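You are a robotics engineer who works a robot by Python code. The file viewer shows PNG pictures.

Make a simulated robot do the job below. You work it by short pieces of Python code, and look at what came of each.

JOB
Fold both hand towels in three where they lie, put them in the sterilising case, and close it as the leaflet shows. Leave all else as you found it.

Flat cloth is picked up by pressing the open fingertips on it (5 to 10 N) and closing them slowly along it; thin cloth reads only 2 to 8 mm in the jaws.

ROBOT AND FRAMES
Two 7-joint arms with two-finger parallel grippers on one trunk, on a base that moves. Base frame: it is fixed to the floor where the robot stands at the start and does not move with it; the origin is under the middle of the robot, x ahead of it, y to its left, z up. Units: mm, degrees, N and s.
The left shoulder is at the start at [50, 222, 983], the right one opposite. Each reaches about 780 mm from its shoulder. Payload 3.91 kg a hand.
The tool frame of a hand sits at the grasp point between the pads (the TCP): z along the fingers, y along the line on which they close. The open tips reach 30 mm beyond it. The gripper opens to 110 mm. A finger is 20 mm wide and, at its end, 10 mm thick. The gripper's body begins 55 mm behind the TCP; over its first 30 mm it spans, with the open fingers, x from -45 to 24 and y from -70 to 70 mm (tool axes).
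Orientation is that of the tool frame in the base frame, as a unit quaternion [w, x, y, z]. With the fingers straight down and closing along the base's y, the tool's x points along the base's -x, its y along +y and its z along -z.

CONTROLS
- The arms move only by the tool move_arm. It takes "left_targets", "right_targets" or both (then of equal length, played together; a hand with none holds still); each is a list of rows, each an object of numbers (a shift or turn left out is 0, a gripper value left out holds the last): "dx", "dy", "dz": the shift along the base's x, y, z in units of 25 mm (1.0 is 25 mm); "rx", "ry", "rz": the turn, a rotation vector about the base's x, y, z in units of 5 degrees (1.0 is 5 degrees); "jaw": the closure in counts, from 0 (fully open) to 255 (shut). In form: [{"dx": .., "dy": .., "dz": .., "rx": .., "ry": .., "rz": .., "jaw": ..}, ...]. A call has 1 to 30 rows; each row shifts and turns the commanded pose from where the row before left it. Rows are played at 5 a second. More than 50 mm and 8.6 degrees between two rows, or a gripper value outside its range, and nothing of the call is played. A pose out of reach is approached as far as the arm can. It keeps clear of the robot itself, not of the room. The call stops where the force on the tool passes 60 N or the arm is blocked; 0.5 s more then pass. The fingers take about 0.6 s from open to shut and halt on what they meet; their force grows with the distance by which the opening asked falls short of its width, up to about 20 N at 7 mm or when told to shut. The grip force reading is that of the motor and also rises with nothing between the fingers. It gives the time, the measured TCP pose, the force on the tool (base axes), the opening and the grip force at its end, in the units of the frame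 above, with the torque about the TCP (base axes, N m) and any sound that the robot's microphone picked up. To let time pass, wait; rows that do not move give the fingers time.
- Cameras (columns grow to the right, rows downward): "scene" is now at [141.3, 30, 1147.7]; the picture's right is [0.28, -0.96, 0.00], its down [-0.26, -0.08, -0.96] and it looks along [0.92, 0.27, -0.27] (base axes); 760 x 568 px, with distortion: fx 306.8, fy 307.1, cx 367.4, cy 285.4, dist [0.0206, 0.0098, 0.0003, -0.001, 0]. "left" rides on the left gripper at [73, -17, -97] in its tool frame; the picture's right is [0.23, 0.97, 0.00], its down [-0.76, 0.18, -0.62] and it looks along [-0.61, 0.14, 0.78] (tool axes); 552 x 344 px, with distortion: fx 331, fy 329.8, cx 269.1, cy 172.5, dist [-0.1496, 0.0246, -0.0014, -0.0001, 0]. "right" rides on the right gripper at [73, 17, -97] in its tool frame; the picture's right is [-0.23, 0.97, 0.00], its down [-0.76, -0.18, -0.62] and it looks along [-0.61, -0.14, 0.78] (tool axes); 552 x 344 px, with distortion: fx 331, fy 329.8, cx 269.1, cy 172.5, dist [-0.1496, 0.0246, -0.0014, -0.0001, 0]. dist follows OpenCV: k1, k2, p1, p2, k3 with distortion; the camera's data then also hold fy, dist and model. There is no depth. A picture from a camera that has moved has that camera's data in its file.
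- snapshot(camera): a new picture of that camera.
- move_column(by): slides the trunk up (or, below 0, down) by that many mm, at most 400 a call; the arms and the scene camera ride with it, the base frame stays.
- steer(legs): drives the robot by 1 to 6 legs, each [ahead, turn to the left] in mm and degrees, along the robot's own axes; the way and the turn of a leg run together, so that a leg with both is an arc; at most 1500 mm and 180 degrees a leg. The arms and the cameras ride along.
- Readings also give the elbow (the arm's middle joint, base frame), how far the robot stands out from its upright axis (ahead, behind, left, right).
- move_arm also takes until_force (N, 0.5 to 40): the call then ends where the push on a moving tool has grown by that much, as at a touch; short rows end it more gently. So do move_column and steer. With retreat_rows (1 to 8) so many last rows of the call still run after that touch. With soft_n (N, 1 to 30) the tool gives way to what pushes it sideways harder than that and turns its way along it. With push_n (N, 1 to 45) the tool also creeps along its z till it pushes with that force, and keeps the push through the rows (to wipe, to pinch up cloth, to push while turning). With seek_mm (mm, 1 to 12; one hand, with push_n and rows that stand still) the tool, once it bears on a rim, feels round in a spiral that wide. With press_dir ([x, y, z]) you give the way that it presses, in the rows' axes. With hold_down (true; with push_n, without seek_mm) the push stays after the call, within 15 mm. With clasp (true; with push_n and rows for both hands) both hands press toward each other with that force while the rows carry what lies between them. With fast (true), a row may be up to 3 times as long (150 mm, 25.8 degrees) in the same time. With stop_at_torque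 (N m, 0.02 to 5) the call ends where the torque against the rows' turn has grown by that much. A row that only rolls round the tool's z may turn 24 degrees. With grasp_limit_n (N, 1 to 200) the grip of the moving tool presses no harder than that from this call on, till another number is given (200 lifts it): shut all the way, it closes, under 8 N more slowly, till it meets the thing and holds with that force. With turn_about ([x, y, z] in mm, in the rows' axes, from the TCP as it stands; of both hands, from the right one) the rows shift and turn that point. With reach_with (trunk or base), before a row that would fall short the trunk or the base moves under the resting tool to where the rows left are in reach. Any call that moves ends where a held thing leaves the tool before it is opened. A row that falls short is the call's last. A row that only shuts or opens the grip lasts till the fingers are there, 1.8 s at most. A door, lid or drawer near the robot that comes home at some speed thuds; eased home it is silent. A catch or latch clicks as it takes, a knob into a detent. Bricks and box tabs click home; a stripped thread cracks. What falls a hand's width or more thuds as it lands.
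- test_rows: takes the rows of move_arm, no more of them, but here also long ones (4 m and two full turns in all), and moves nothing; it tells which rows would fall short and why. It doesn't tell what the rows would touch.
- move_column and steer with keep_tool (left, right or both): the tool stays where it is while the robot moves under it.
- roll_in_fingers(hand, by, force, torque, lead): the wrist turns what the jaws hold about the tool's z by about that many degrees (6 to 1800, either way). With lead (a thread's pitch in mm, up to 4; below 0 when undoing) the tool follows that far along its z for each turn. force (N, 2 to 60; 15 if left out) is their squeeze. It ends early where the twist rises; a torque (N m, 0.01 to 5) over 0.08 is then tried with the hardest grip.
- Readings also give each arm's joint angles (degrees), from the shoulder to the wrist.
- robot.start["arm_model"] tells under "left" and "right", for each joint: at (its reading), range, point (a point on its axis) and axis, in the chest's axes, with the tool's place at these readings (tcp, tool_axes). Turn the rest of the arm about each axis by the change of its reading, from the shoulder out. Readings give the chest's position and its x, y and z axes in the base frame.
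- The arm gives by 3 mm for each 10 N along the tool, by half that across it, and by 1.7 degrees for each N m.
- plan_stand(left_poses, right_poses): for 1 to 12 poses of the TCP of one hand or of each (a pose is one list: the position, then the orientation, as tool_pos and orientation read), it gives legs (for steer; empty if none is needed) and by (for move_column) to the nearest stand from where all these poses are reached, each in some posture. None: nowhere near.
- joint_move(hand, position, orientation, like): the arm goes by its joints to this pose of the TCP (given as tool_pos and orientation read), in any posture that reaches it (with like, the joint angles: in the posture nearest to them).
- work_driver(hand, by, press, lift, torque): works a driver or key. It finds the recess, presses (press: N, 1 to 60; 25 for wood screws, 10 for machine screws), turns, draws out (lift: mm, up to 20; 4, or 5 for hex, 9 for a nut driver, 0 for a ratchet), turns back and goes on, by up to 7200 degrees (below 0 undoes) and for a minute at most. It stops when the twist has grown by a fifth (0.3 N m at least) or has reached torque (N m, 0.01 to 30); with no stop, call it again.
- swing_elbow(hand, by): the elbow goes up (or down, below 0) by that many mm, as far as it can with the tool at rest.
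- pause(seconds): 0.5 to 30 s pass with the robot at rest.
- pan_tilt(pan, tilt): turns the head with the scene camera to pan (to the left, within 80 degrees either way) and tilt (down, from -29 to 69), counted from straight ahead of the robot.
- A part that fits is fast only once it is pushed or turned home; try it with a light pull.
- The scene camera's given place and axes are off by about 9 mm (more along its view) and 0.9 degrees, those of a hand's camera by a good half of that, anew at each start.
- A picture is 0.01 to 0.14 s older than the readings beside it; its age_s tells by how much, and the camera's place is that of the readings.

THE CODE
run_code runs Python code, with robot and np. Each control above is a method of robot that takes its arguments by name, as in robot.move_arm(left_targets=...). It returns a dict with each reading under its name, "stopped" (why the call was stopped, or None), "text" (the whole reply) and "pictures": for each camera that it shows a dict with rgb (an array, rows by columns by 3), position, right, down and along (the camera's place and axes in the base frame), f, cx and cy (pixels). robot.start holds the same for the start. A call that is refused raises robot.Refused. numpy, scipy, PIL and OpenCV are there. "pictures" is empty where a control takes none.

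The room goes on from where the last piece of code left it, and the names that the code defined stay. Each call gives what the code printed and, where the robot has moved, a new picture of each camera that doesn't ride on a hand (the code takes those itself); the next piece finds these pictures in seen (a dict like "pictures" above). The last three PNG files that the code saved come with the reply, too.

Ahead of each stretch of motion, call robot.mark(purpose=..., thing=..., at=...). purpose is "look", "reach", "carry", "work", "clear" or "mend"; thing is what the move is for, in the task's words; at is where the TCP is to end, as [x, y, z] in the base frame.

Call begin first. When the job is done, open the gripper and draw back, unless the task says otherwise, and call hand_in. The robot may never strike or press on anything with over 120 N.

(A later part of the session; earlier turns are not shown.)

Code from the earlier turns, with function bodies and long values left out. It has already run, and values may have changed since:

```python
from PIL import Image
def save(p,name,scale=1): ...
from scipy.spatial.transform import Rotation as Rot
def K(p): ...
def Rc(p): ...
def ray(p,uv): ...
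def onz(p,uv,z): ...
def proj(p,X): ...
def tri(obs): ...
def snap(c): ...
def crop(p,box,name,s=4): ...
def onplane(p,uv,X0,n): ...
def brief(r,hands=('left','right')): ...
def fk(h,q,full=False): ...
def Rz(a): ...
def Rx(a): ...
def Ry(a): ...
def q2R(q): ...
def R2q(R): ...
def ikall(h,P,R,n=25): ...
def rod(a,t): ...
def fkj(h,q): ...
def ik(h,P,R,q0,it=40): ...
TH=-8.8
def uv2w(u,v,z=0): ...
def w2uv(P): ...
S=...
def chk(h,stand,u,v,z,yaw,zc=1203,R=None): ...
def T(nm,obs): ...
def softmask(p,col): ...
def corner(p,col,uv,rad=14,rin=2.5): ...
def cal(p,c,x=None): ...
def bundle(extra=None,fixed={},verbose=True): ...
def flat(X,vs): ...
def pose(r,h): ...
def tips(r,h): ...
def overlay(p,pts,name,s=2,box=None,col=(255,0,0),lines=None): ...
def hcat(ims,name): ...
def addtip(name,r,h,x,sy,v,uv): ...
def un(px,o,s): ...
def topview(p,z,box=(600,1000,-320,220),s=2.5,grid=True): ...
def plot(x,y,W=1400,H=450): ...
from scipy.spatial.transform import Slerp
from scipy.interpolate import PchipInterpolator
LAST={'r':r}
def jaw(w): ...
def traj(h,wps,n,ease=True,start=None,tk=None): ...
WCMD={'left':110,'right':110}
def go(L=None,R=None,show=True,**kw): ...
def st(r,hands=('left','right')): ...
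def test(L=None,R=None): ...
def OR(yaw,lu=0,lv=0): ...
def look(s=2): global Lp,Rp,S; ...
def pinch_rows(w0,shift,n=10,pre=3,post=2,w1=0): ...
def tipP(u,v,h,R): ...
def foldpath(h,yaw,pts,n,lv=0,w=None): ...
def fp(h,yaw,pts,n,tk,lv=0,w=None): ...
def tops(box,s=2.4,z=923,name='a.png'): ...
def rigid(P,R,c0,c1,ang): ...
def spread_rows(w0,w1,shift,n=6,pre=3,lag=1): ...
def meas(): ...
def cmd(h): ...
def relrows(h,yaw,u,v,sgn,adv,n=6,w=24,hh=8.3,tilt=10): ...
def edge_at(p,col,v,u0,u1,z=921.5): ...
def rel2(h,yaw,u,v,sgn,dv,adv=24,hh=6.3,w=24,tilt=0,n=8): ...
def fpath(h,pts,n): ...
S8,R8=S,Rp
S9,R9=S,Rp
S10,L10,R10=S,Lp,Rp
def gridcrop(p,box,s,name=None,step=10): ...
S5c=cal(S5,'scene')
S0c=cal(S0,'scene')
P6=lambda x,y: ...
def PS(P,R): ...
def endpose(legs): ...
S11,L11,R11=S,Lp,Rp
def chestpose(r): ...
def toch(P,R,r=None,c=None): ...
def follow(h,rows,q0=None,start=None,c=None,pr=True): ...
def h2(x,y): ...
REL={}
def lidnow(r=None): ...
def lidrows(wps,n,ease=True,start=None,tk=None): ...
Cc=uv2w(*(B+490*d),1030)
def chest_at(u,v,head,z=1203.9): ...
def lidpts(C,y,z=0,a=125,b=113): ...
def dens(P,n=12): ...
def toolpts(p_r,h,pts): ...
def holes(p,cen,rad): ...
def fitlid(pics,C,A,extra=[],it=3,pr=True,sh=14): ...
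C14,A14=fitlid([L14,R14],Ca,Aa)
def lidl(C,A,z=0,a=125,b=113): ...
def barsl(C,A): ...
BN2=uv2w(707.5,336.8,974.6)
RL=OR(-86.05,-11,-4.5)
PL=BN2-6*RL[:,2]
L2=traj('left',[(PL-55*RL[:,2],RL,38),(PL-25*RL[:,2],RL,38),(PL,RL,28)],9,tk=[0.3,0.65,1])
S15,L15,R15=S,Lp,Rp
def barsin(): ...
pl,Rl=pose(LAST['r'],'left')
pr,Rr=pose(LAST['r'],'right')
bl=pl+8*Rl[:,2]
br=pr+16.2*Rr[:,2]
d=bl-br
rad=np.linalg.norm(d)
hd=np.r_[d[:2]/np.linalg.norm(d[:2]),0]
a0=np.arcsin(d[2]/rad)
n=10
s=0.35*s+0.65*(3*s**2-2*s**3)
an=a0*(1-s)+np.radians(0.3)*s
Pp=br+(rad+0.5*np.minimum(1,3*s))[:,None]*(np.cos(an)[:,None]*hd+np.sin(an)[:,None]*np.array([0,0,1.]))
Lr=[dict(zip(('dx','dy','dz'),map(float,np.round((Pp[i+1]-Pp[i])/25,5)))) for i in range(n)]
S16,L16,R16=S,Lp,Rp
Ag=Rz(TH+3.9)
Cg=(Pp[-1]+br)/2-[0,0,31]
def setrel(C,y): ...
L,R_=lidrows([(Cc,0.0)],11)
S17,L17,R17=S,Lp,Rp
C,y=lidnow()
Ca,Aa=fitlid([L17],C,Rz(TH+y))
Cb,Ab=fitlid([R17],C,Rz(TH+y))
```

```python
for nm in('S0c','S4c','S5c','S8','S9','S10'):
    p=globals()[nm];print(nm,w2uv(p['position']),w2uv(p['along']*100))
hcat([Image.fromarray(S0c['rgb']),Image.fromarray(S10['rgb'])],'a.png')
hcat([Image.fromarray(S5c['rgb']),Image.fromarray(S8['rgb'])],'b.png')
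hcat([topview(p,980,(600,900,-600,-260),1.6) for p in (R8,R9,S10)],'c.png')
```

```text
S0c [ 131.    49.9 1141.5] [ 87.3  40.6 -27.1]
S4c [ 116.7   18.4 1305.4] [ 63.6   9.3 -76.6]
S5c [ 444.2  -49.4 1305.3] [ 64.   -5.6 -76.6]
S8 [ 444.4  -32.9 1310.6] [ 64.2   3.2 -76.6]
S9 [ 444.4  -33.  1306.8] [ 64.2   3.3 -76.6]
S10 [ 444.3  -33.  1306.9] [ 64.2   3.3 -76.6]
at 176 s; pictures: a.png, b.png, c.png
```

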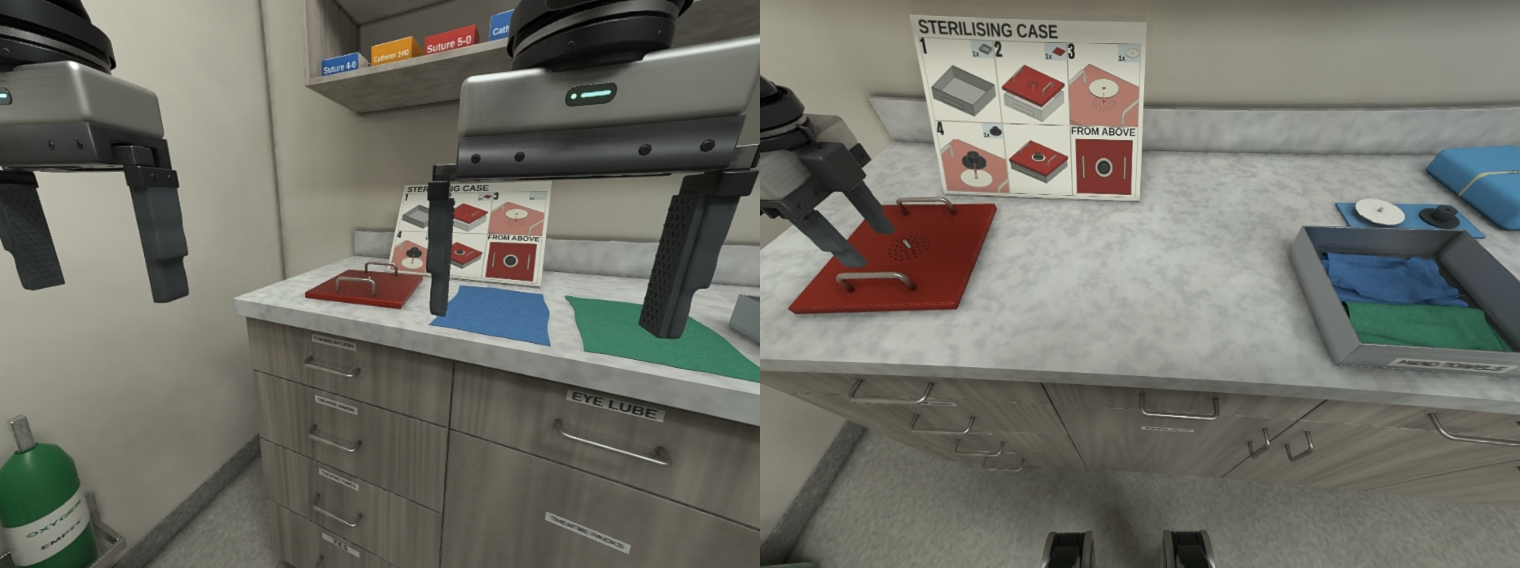

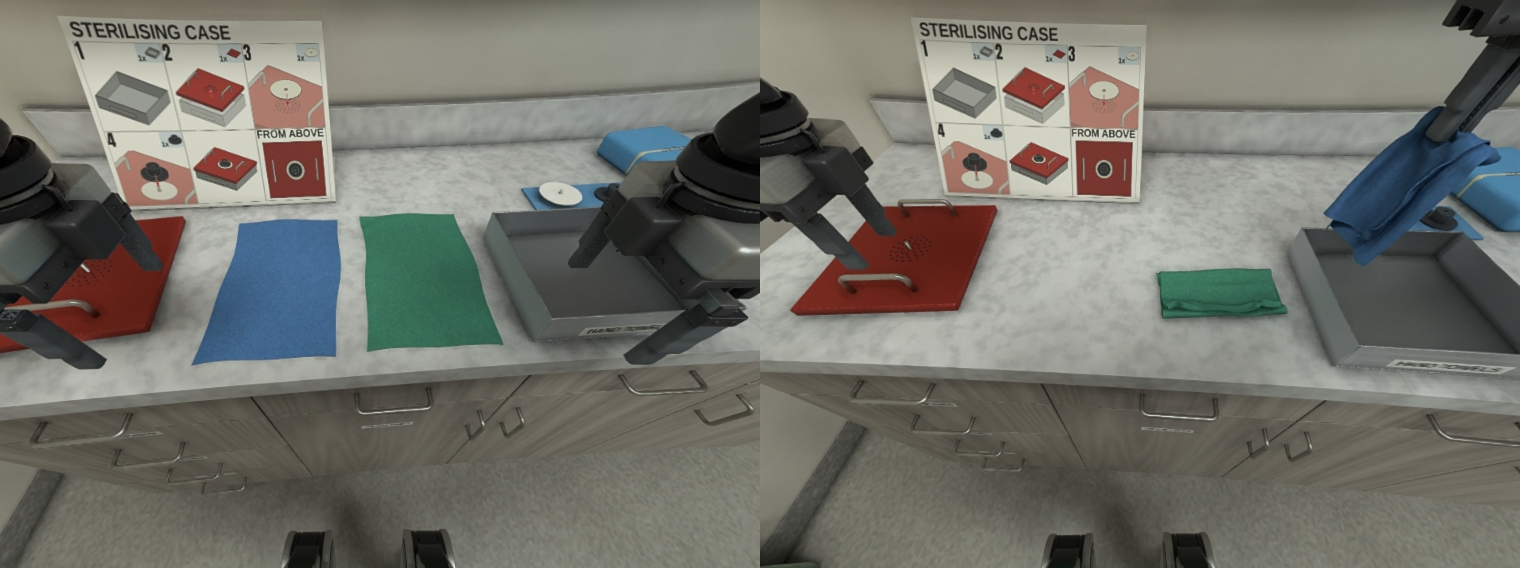

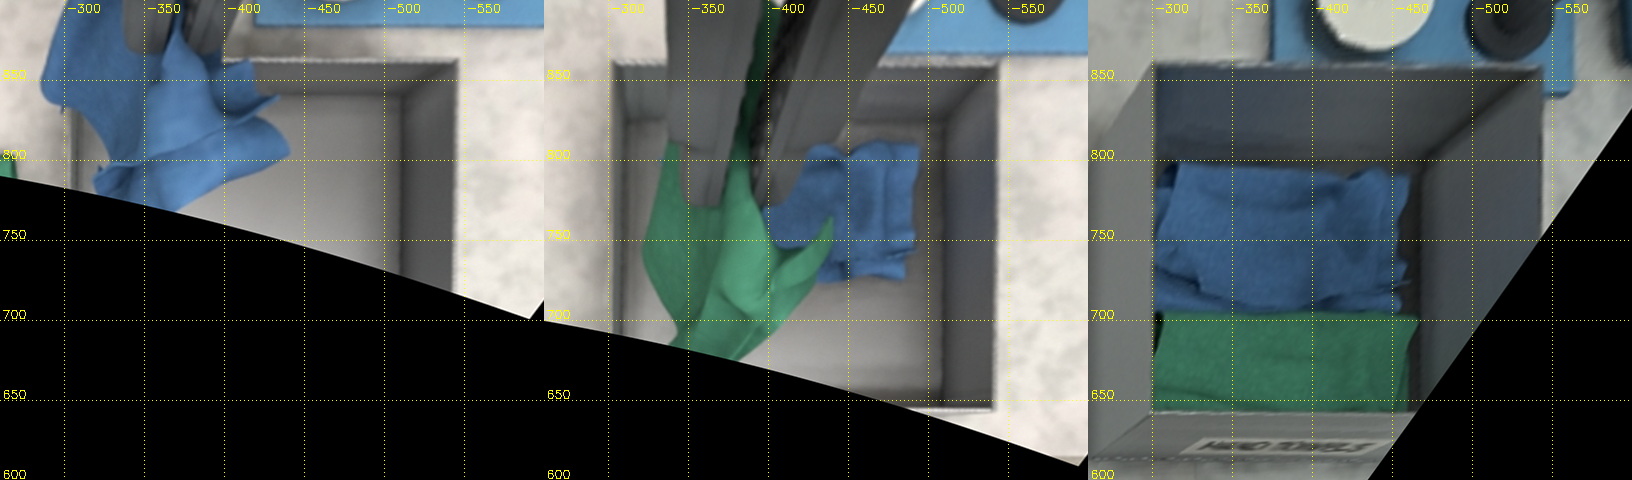

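```python
CASE=np.array([uv2w(u,v,980) for u,v in((642,-300),(861,-301),(861,-544),(643,-543),(642,-300))])
def turned(p,dh):
    o=uv2w(324.9,-42.5,0);q=dict(p);M=Rz(dh)
    q['position']=o+M@(np.array(p['position'])-o)
    for k in('right','down','along'): q[k]=M@np.array(p[k])
    return q
ims=[]
for head in(-10,-18,-26):
    dh=head-56.4;o=uv2w(324.9,-42.5,0);Cs=o+Rz(dh)@(C-o);ys=y+dh
    La,Ra=lidrows([(uv2w(751,-422,1015),-90.2),(uv2w(751,-422,983),-90.2)],12,start=(Cs,ys))
    print(head,w2uv(Cs),ys)
    for h,rows in(('left',La),('right',Ra)):
        follow(h,rows,None,(Cs+Rz(TH+ys)@REL[h][0],Rz(TH+ys)@REL[h][1]),chest_at(324.9,-42.5,head))
    row=[]
    for p,s in((R17,0.8),(L17,0.8),(S17,0.485)):
        q=turned(p,dh);pts=dens(CASE,30);Cc_=(pts-q['position'])@Rc(q);ok=(Cc_[:,2]>20)&(np.hypot(Cc_[:,0],Cc_[:,1])<1.6*Cc_[:,2])
        row.append(overlay(q,pts[ok],None,s,col=(0,255,255)))
    W=sum(i.width for i in row);im=Image.new('RGB',(W,276));x=0
    for i in row: im.paste(i,(x,0));x+=i.width
    ims.append(im)
im=Image.new('RGB',(ims[0].width,276*3))
for k,i in enumerate(ims): im.paste(i,(0,276*k))
im.save('a.png')
```

```text
-10 [ 762.5 -265.2 1030.3] -66.64348789387782
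left q end [90, -21, -90, 43, 89, -79, -103] max err 25.6 2.5
right q end [88, 66, -86, 96, 74, -84, 20] max err 0.0 0.0
-18 [ 727.2 -323.9 1030.3] -74.64348789387782
left q end [89, -10, -87, 58, 84, -81, -94] max err 0.1 0.0
right q end [88, 52, -87, 88, 73, -84, 17] max err 0.1 0.0
-26 [ 684.1 -377.2 1030.3] -82.64348789387782
left q end [88, 3, -87, 70, 83, -82, -86] max err 0.1 0.0
right q end [89, 38, -87, 79, 74, -83, 14] max err 0.1 0.0
at 176 s; pictures: a.png
```

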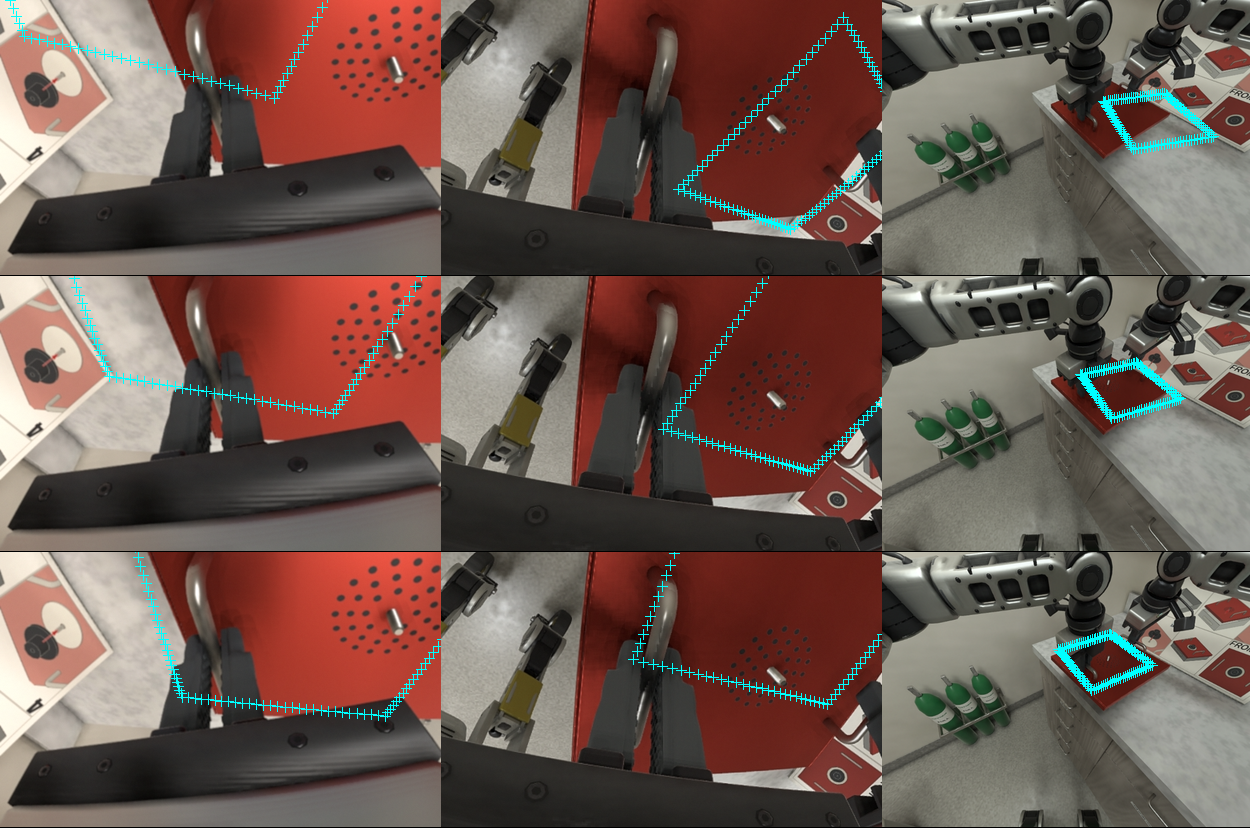

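```python
robot.mark(purpose='carry',thing='lid of the sterilising case',at=[float(x) for x in uv2w(751,-327,1023)])
r=robot.steer(legs=[[0,-74.8]]);LAST['r']=r;st(r);print(endpose([]))
look();S18,L18,R18=S,Lp,Rp
C,y=lidnow();print(w2uv(C),y)
Ca,Aa=fitlid([L18],C,Rz(TH+y));Cb,Ab=fitlid([R18],C,Rz(TH+y));barsin()
overlay(R18,CASE[1:4],'right.png',2,lines=[dens(CASE[1:4])]);
```

```text
t 180.4 stopped: None chest [317.1, -89.0, 1205.1]
  left uv [ 701.4 -227.4 1068.7] zax [0.115, -0.17, -0.979] yaw_y -74.4 Fuv [ 1.8 -2.9 -1.8] T [-0.03, -0.01, 0.07] w 8.1 g 20.4 q [93, 9, -84, 95, 85, -88, -60]
  right uv [ 747.7 -409.9 1078.4] zax [0.273, -0.144, -0.951] yaw_y 105.8 Fuv [-0.9  3.1 -1.8] T [0.07, 0.07, 0.1] w 7.9 g 20.0 q [93, 47, -84, 99, 78, -89, 17]
  > stops so far: 1
(array([325.9, -42.4]), -18.0)
[ 725.8 -321.9 1030.4] -74.70326934784264
n 37 rms 0.14 C [ 727.6 -320.4 1029.9] yaw -74.47 pitch 0.14 roll -0.98 extra []
n 35 rms 0.18 C [ 726.3 -321.  1029. ] yaw -74.61 pitch 0.38 roll -0.76 extra []
near bar in left tool [0.3 0.9 8.4]
far bar in right tool [ 0.7  1.6 18.2]
at 180 s; pictures: scene, left.png, right.png
```

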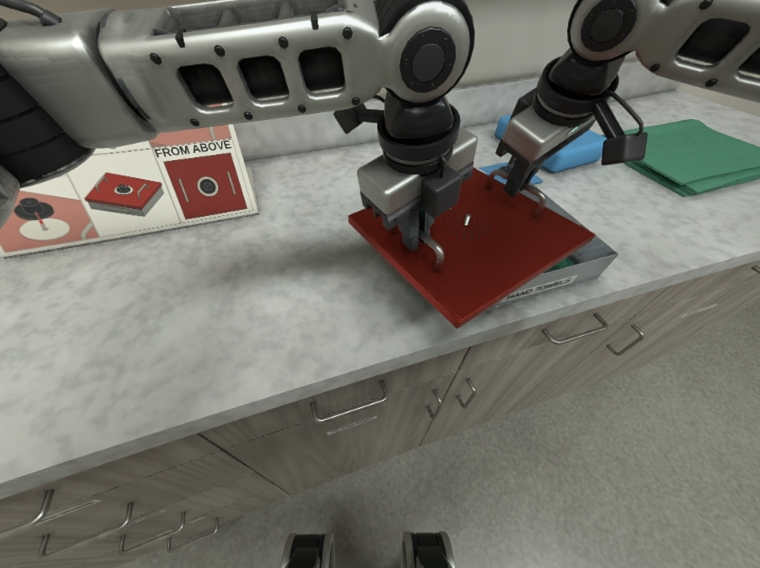

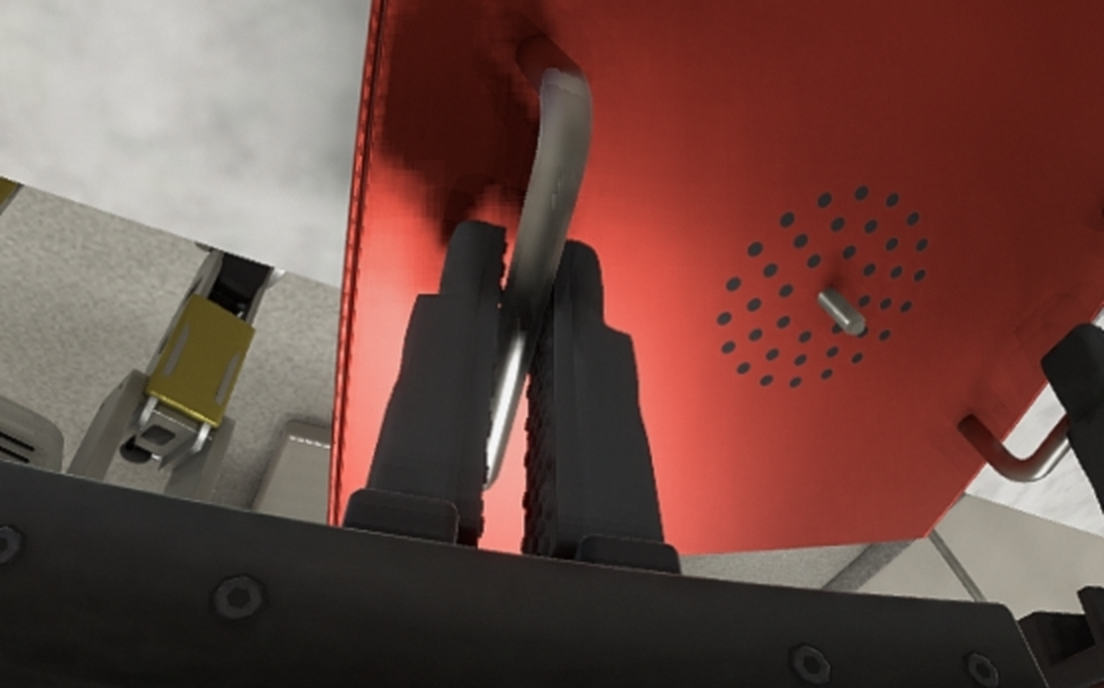

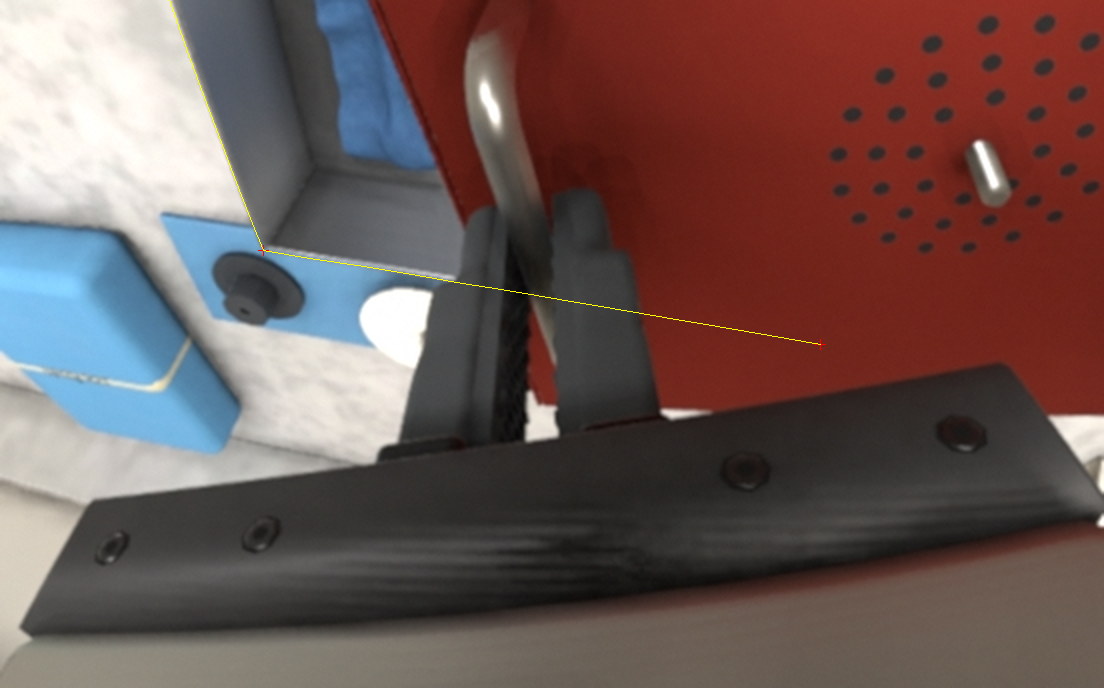

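```python
LN=[dens(CASE,30)]
def vis(p,pts):
    c=(pts-p['position'])@Rc(p);return pts[(c[:,2]>20)&(np.hypot(c[:,0],c[:,1])<1.5*c[:,2])]
def dots(p,pts,s,box,col=(255,0,0)):
    from PIL import ImageDraw
    im=Image.fromarray(p['rgb']).crop(box).resize((int((box[2]-box[0])*s),int((box[3]-box[1])*s)),Image.BICUBIC);d=ImageDraw.Draw(im)
    for u in (proj(p,vis(p,pts))+0.5-box[:2])*s: d.ellipse([u[0]-1.2,u[1]-1.2,u[0]+1.2,u[1]+1.2],fill=col)
    return im
hcat([dots(R18,LN[0],5,(70,0,240,160)),dots(S18,LN[0],6,(520,170,630,303))],'a.png')
dots(R9,LN[0],4,(40,0,400,210)).save('b.png')
dots(S10,LN[0],5,(520,210,760,380)).save('c.png')
```

```text
at 180 s; pictures: a.png, b.png, c.png
```

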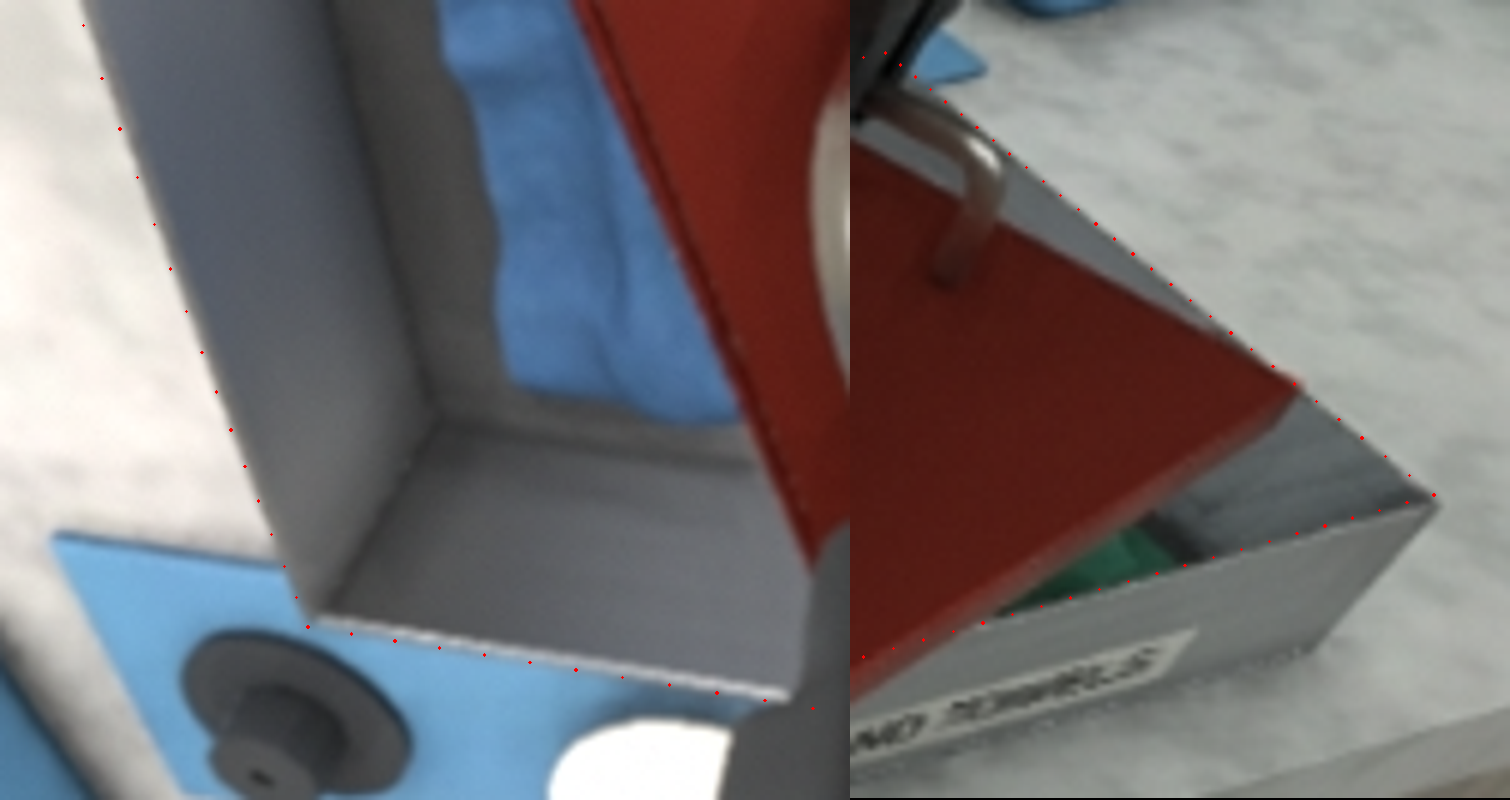

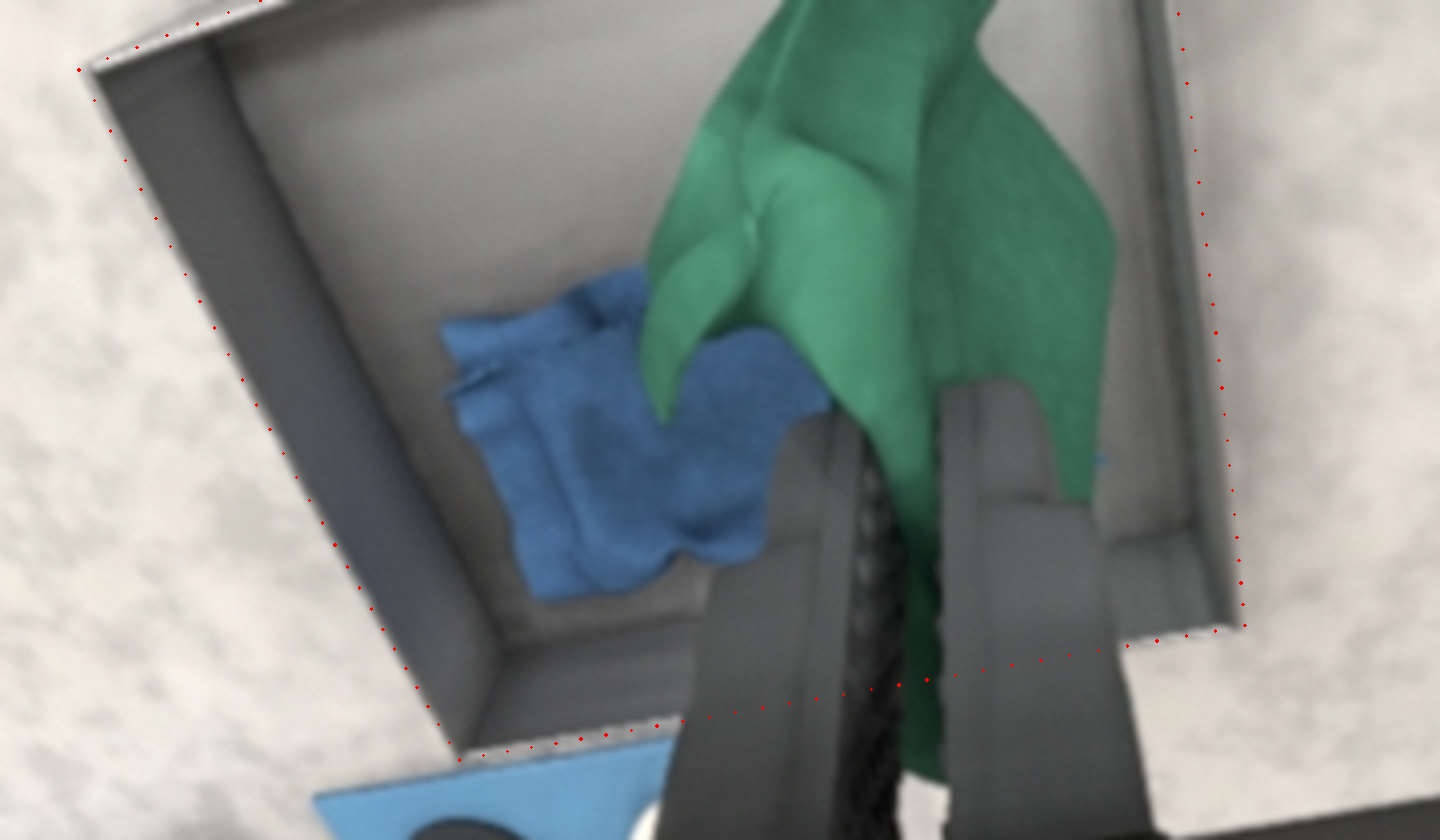

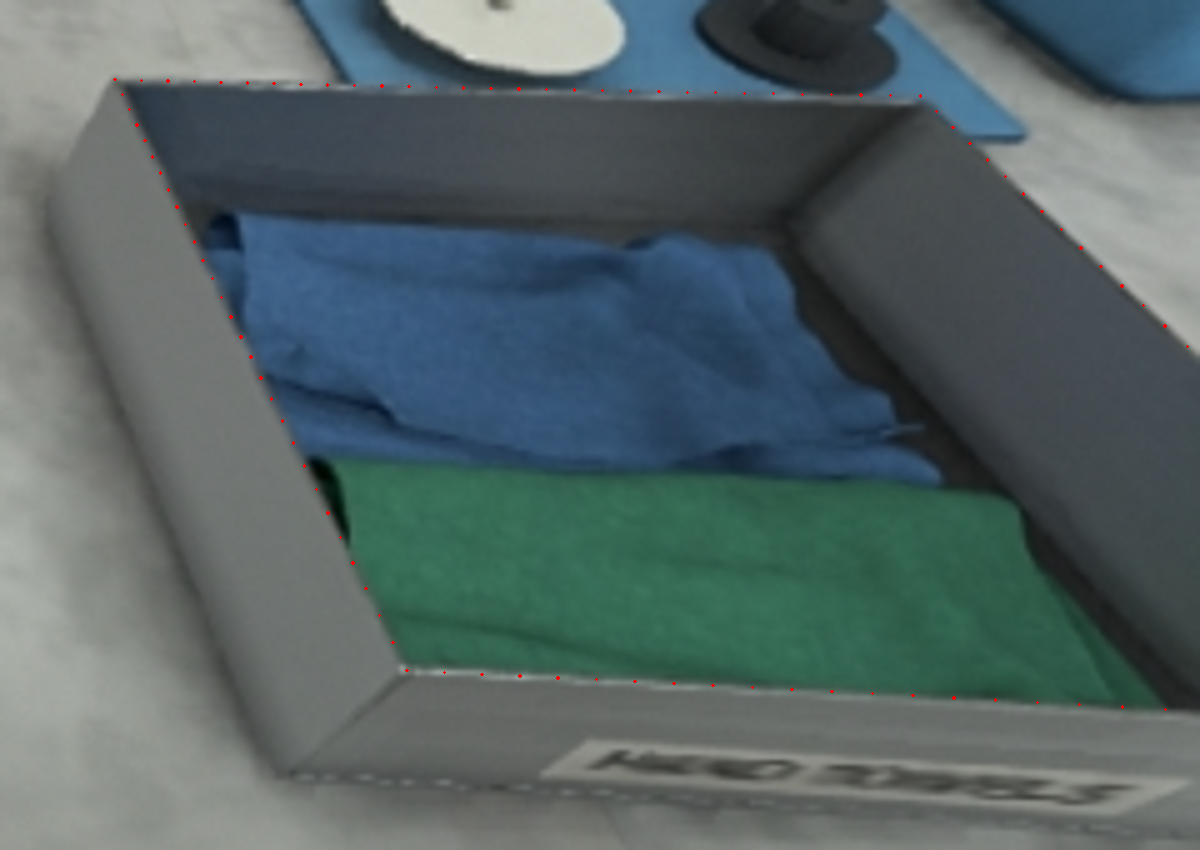

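```python
def meanpose(a,b): return (a[0]+b[0])/2,Rot.from_matrix([a[1],b[1]]).mean().as_matrix()
def rigid(start,wps,n,ease=True,tk=None):
    """both hands as one body; start and wps are (C,A) of the lid"""
    C,A=start;Cs=[C]+[w[0] for w in wps];As=[A]+[w[1] for w in wps]
    if tk is None:
        d=[max(np.linalg.norm(Cs[i+1]-Cs[i]),4*np.degrees(Rot.from_matrix(As[i+1]@As[i].T).magnitude()),1e-3) for i in range(len(wps))];t=np.r_[0,np.cumsum(d)]/np.sum(d)
    else: t=np.r_[0,tk]
    s=np.arange(n+1)/n
    if ease: s=0.35*s+0.65*(3*s**2-2*s**3)
    s=np.clip(s,0,t[-1]);Cp=PchipInterpolator(t,np.array(Cs))(s);Ap=Slerp(t,Rot.from_matrix(np.array(As)))(s);out=[]
    for h in('left','right'):
        p=A.T@(pose(LAST['r'],h)[0]-C);P=Cp+Ap.apply(p);rows=[]
        for i in range(n):
            d=(P[i+1]-P[i])/25;rv=np.degrees((Ap[i+1]*Ap[i].inv()).as_rotvec())/5
            rows.append({k:round(float(v),5) for k,v in zip(('dx','dy','dz','rx','ry','rz'),np.r_[d,rv])})
        out.append(rows)
    return out
cur_l=meanpose((Ca,Aa),(Cb,Ab));AT=Rz(TH-90.1);CT=uv2w(751.5,-422,982)
L,R_=rigid(cur_l,[(uv2w(749,-412,1019),Rz(TH-89)),(CT+[0,0,21],AT)],12,tk=[0.72,1])
test(L,R_)
robot.mark(purpose='carry',thing='lid of the sterilising case',at=[float(x) for x in uv2w(751,-327,1023)])
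go(L,R_)
look();S19,L19,R19=S,Lp,Rp
Ca,Aa=fitlid([L19],CT+[0,0,21],AT);Cb,Ab=fitlid([R19],CT+[0,0,21],AT);barsin()
crop(S19,(380,150,680,380),'a.png',4)
```

```text
every row is in reach
t 183.2 stopped: None chest [317.1, -89.1, 1205.1]
  left uv [ 752.2 -325.7 1043.7] zax [0.077, -0.189, -0.979] yaw_y -90.0 Fuv [-0.5 -0.7 -1.4] T [-0.03, 0.0, -0.03] w 8.1 g 20.4 q [90, -10, -85, 57, 84, -83, -94]
  right uv [ 745.6 -513.5 1050.4] zax [0.234, -0.209, -0.949] yaw_y 89.8 Fuv [-0.2  0.5 -2.4] T [0.04, 0.02, -0.03] w 7.9 g 20.1 q [89, 53, -84, 88, 74, -86, 16]
  > left joints allow a turn about the tool's z of: [70.0, -270.0]
  > right joints allow a turn about the tool's z of: [160.0, -190.0]
  > stops so far: 1
n 37 rms 0.14 C [ 752.  -422.2 1002.3] yaw -90.49 pitch -0.22 roll -0.11 extra []
n 35 rms 0.16 C [ 751.6 -422.5 1003.4] yaw -90.54 pitch 0.1 roll -0.07 extra []
near bar in left tool [-0.1  0.7 10.4]
far bar in right tool [-1.2  0.5 16.8]
at 183 s; pictures: scene, left.png, right.png, a.png
```

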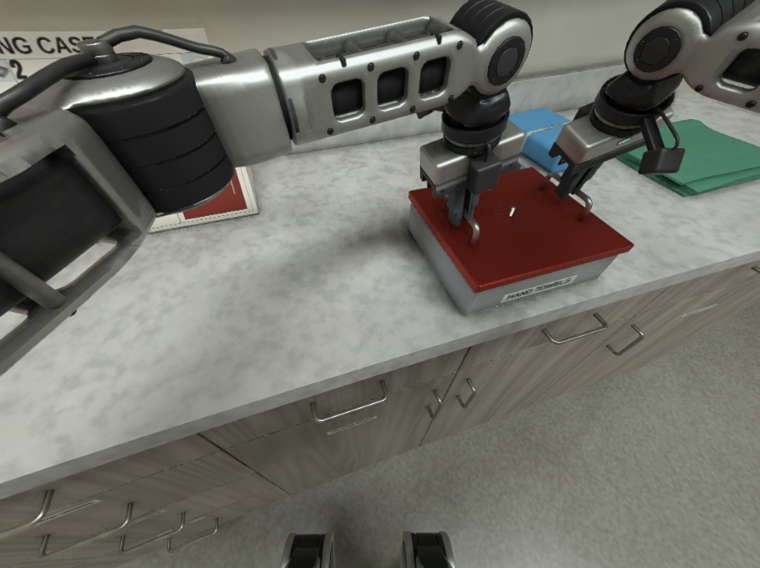

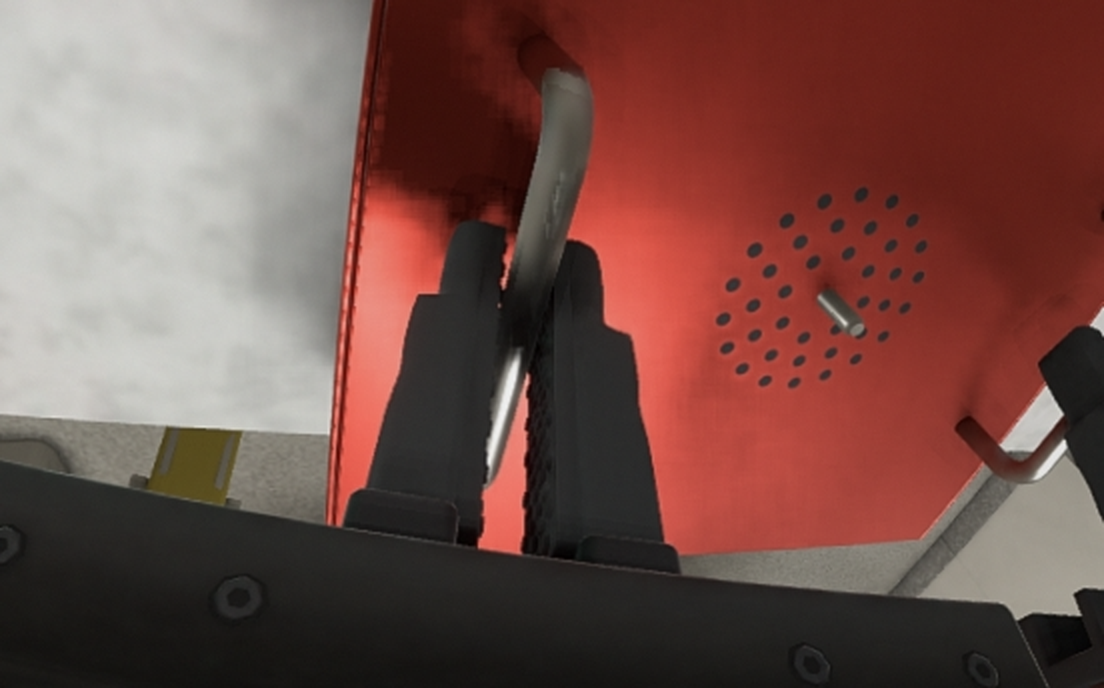

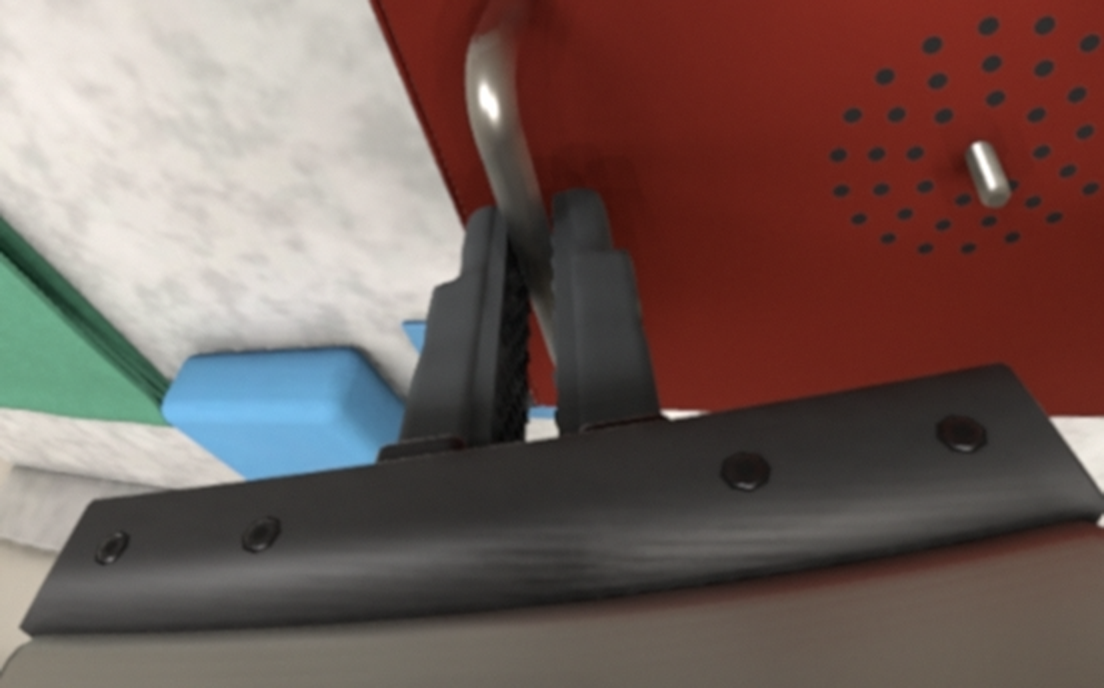

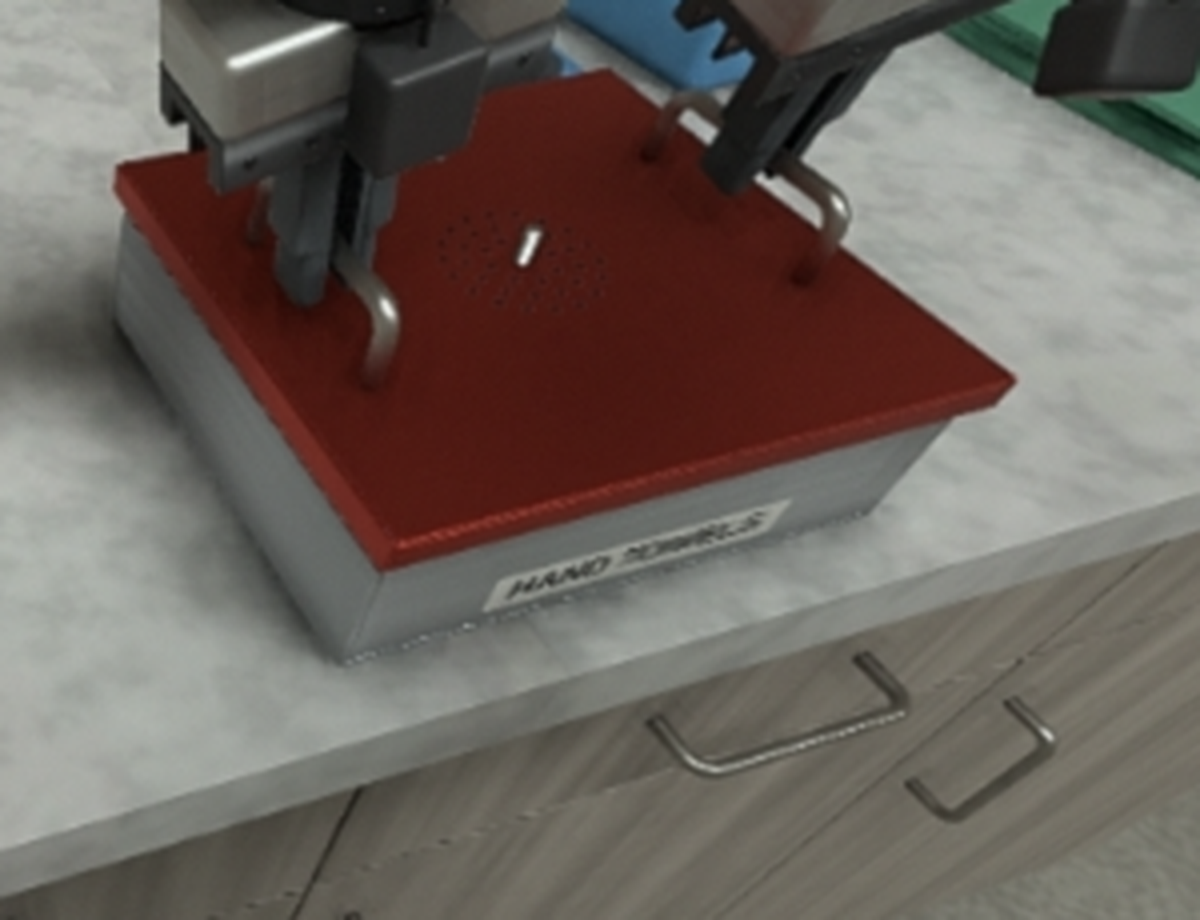

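```python
cur_l=meanpose((Ca,Aa),(Cb,Ab))
L,R_=rigid(cur_l,[(CT+[0,0,16],AT),(CT+[0,0,-3],AT)],9,ease=False,tk=[0.22,1])
robot.mark(purpose='carry',thing='lid of the sterilising case',at=[float(x) for x in uv2w(752,-326,1023)])
go(L,R_,until_force=5)
look();S20,L20,R20=S,Lp,Rp
Ca,Aa=fitlid([L20],lidnow()[0],AT);Cb,Ab=fitlid([R20],lidnow()[0],AT);barsin()
crop(S20,(380,150,680,380),'a.png',4)
```

```text
t 185.8 stopped: stopped in row 9 (right hand): the force on the tool changed by as much as was asked; the commanded pose now lies on the row's line, as far along as the tool got chest [316.1, -89.0, 1204.2]
  left uv [ 750.6 -324.  1022.8] zax [0.08, -0.193, -0.978] yaw_y -89.6 Fuv [ 0.4 -0.2 -0.8] T [-0.04, 0.03, 0.02] w 8.1 g 19.5 q [88, -10, -86, 58, 82, -81, -93]
  right uv [ 748.1 -512.8 1030.5] zax [0.241, -0.208, -0.948] yaw_y 90.3 Fuv [-0.   1.5 -1.7] T [0.0, -0.03, -0.01] w 7.9 g 20.1 q [88, 53, -87, 89, 73, -82, 17]
  > left joints allow a turn about the tool's z of: [80.0, -270.0]
  > right joints allow a turn about the tool's z of: [160.0, -190.0]
  > stops so far: 1
  > stopped in row 9 (right hand): the force on the tool changed by as much as was asked; the commanded pose now lies on the row's line, as far along as the tool got
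n 37 rms 0.14 C [ 752.5 -419.7  981.7] yaw -89.85 pitch -0.12 roll -0.17 extra []
n 35 rms 0.17 C [ 751.1 -422.2  982.4] yaw -89.97 pitch 0.12 roll 0.04 extra []
near bar in left tool [ 1.  -0.1 10.2]
far bar in right tool [ 1.2  0.4 17.4]
at 186 s; pictures: scene, left.png, right.png, a.png
```

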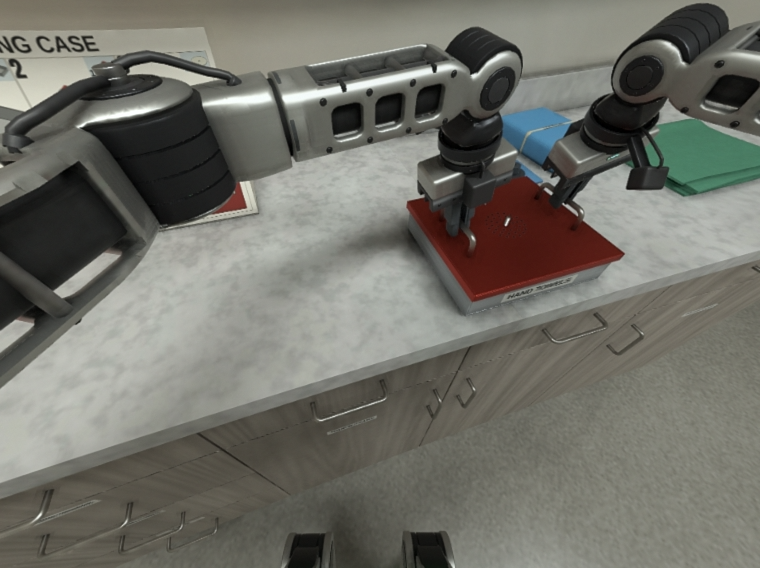

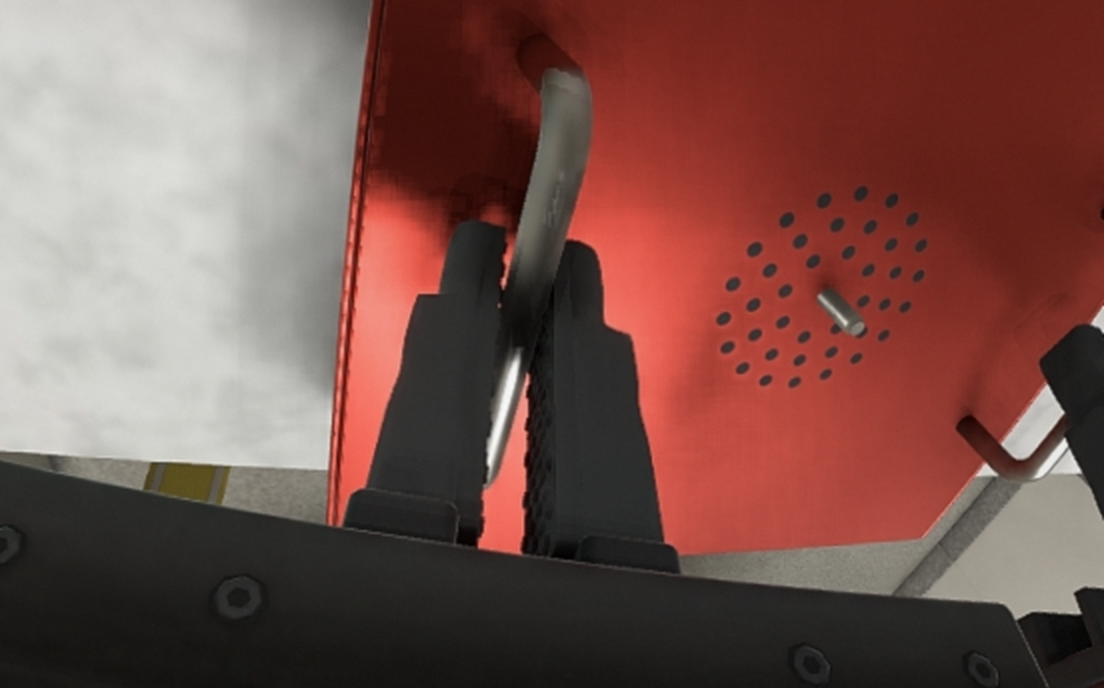

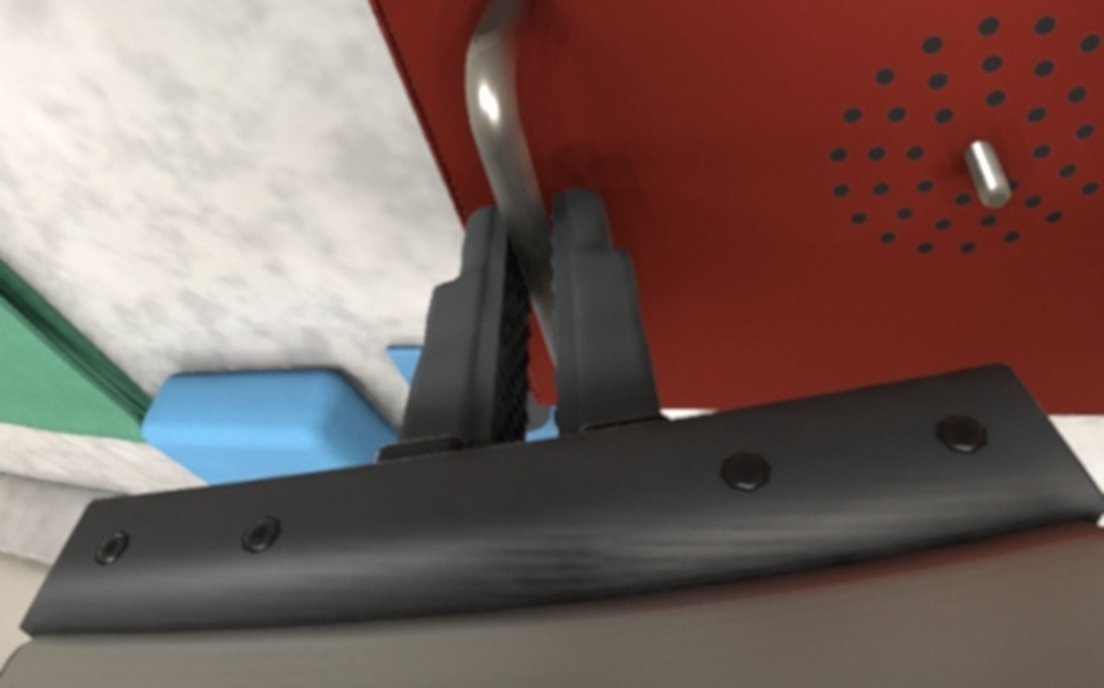

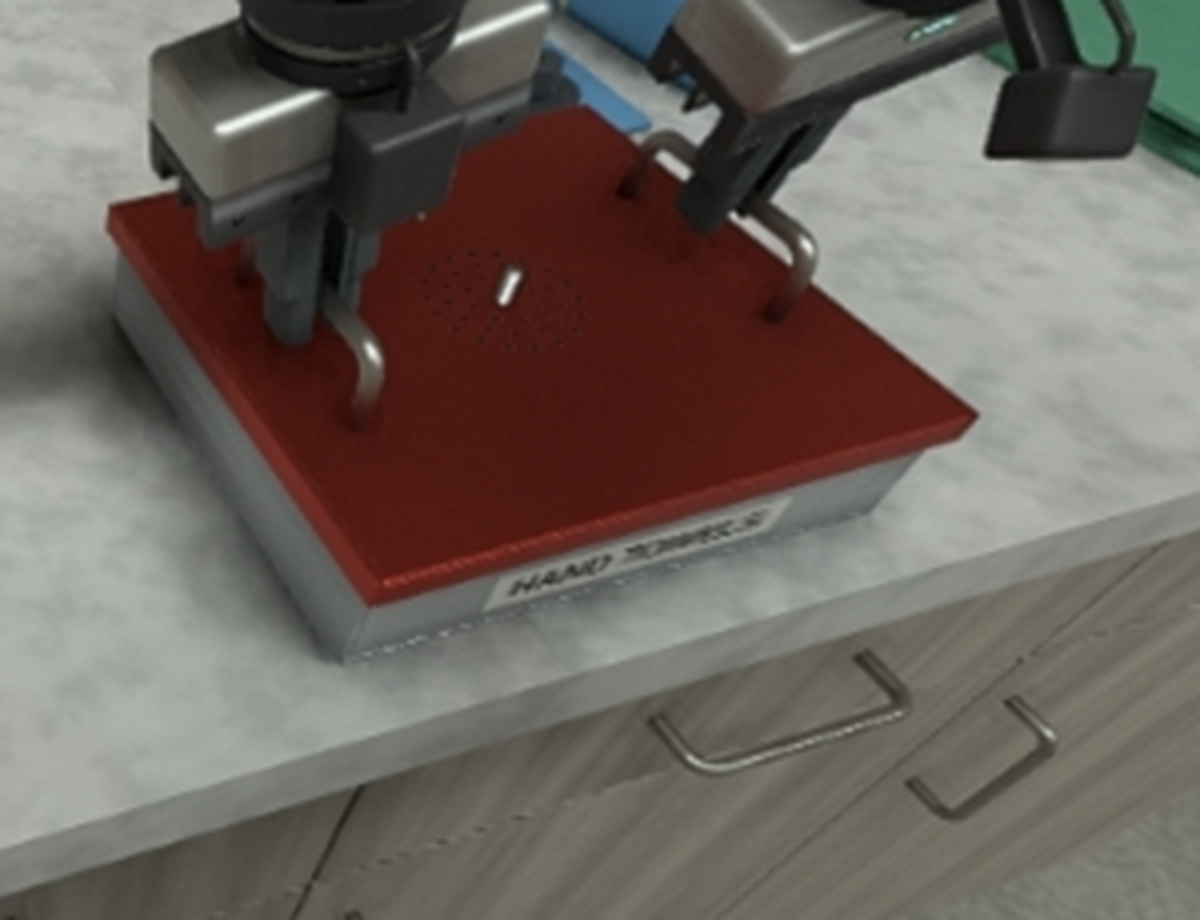

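```python
crop(S10,(145,10,395,210),'a.png',6)
crop(S11,(500,10,760,320),'b.png',4)
```

```text
at 186 s; pictures: a.png, b.png
```

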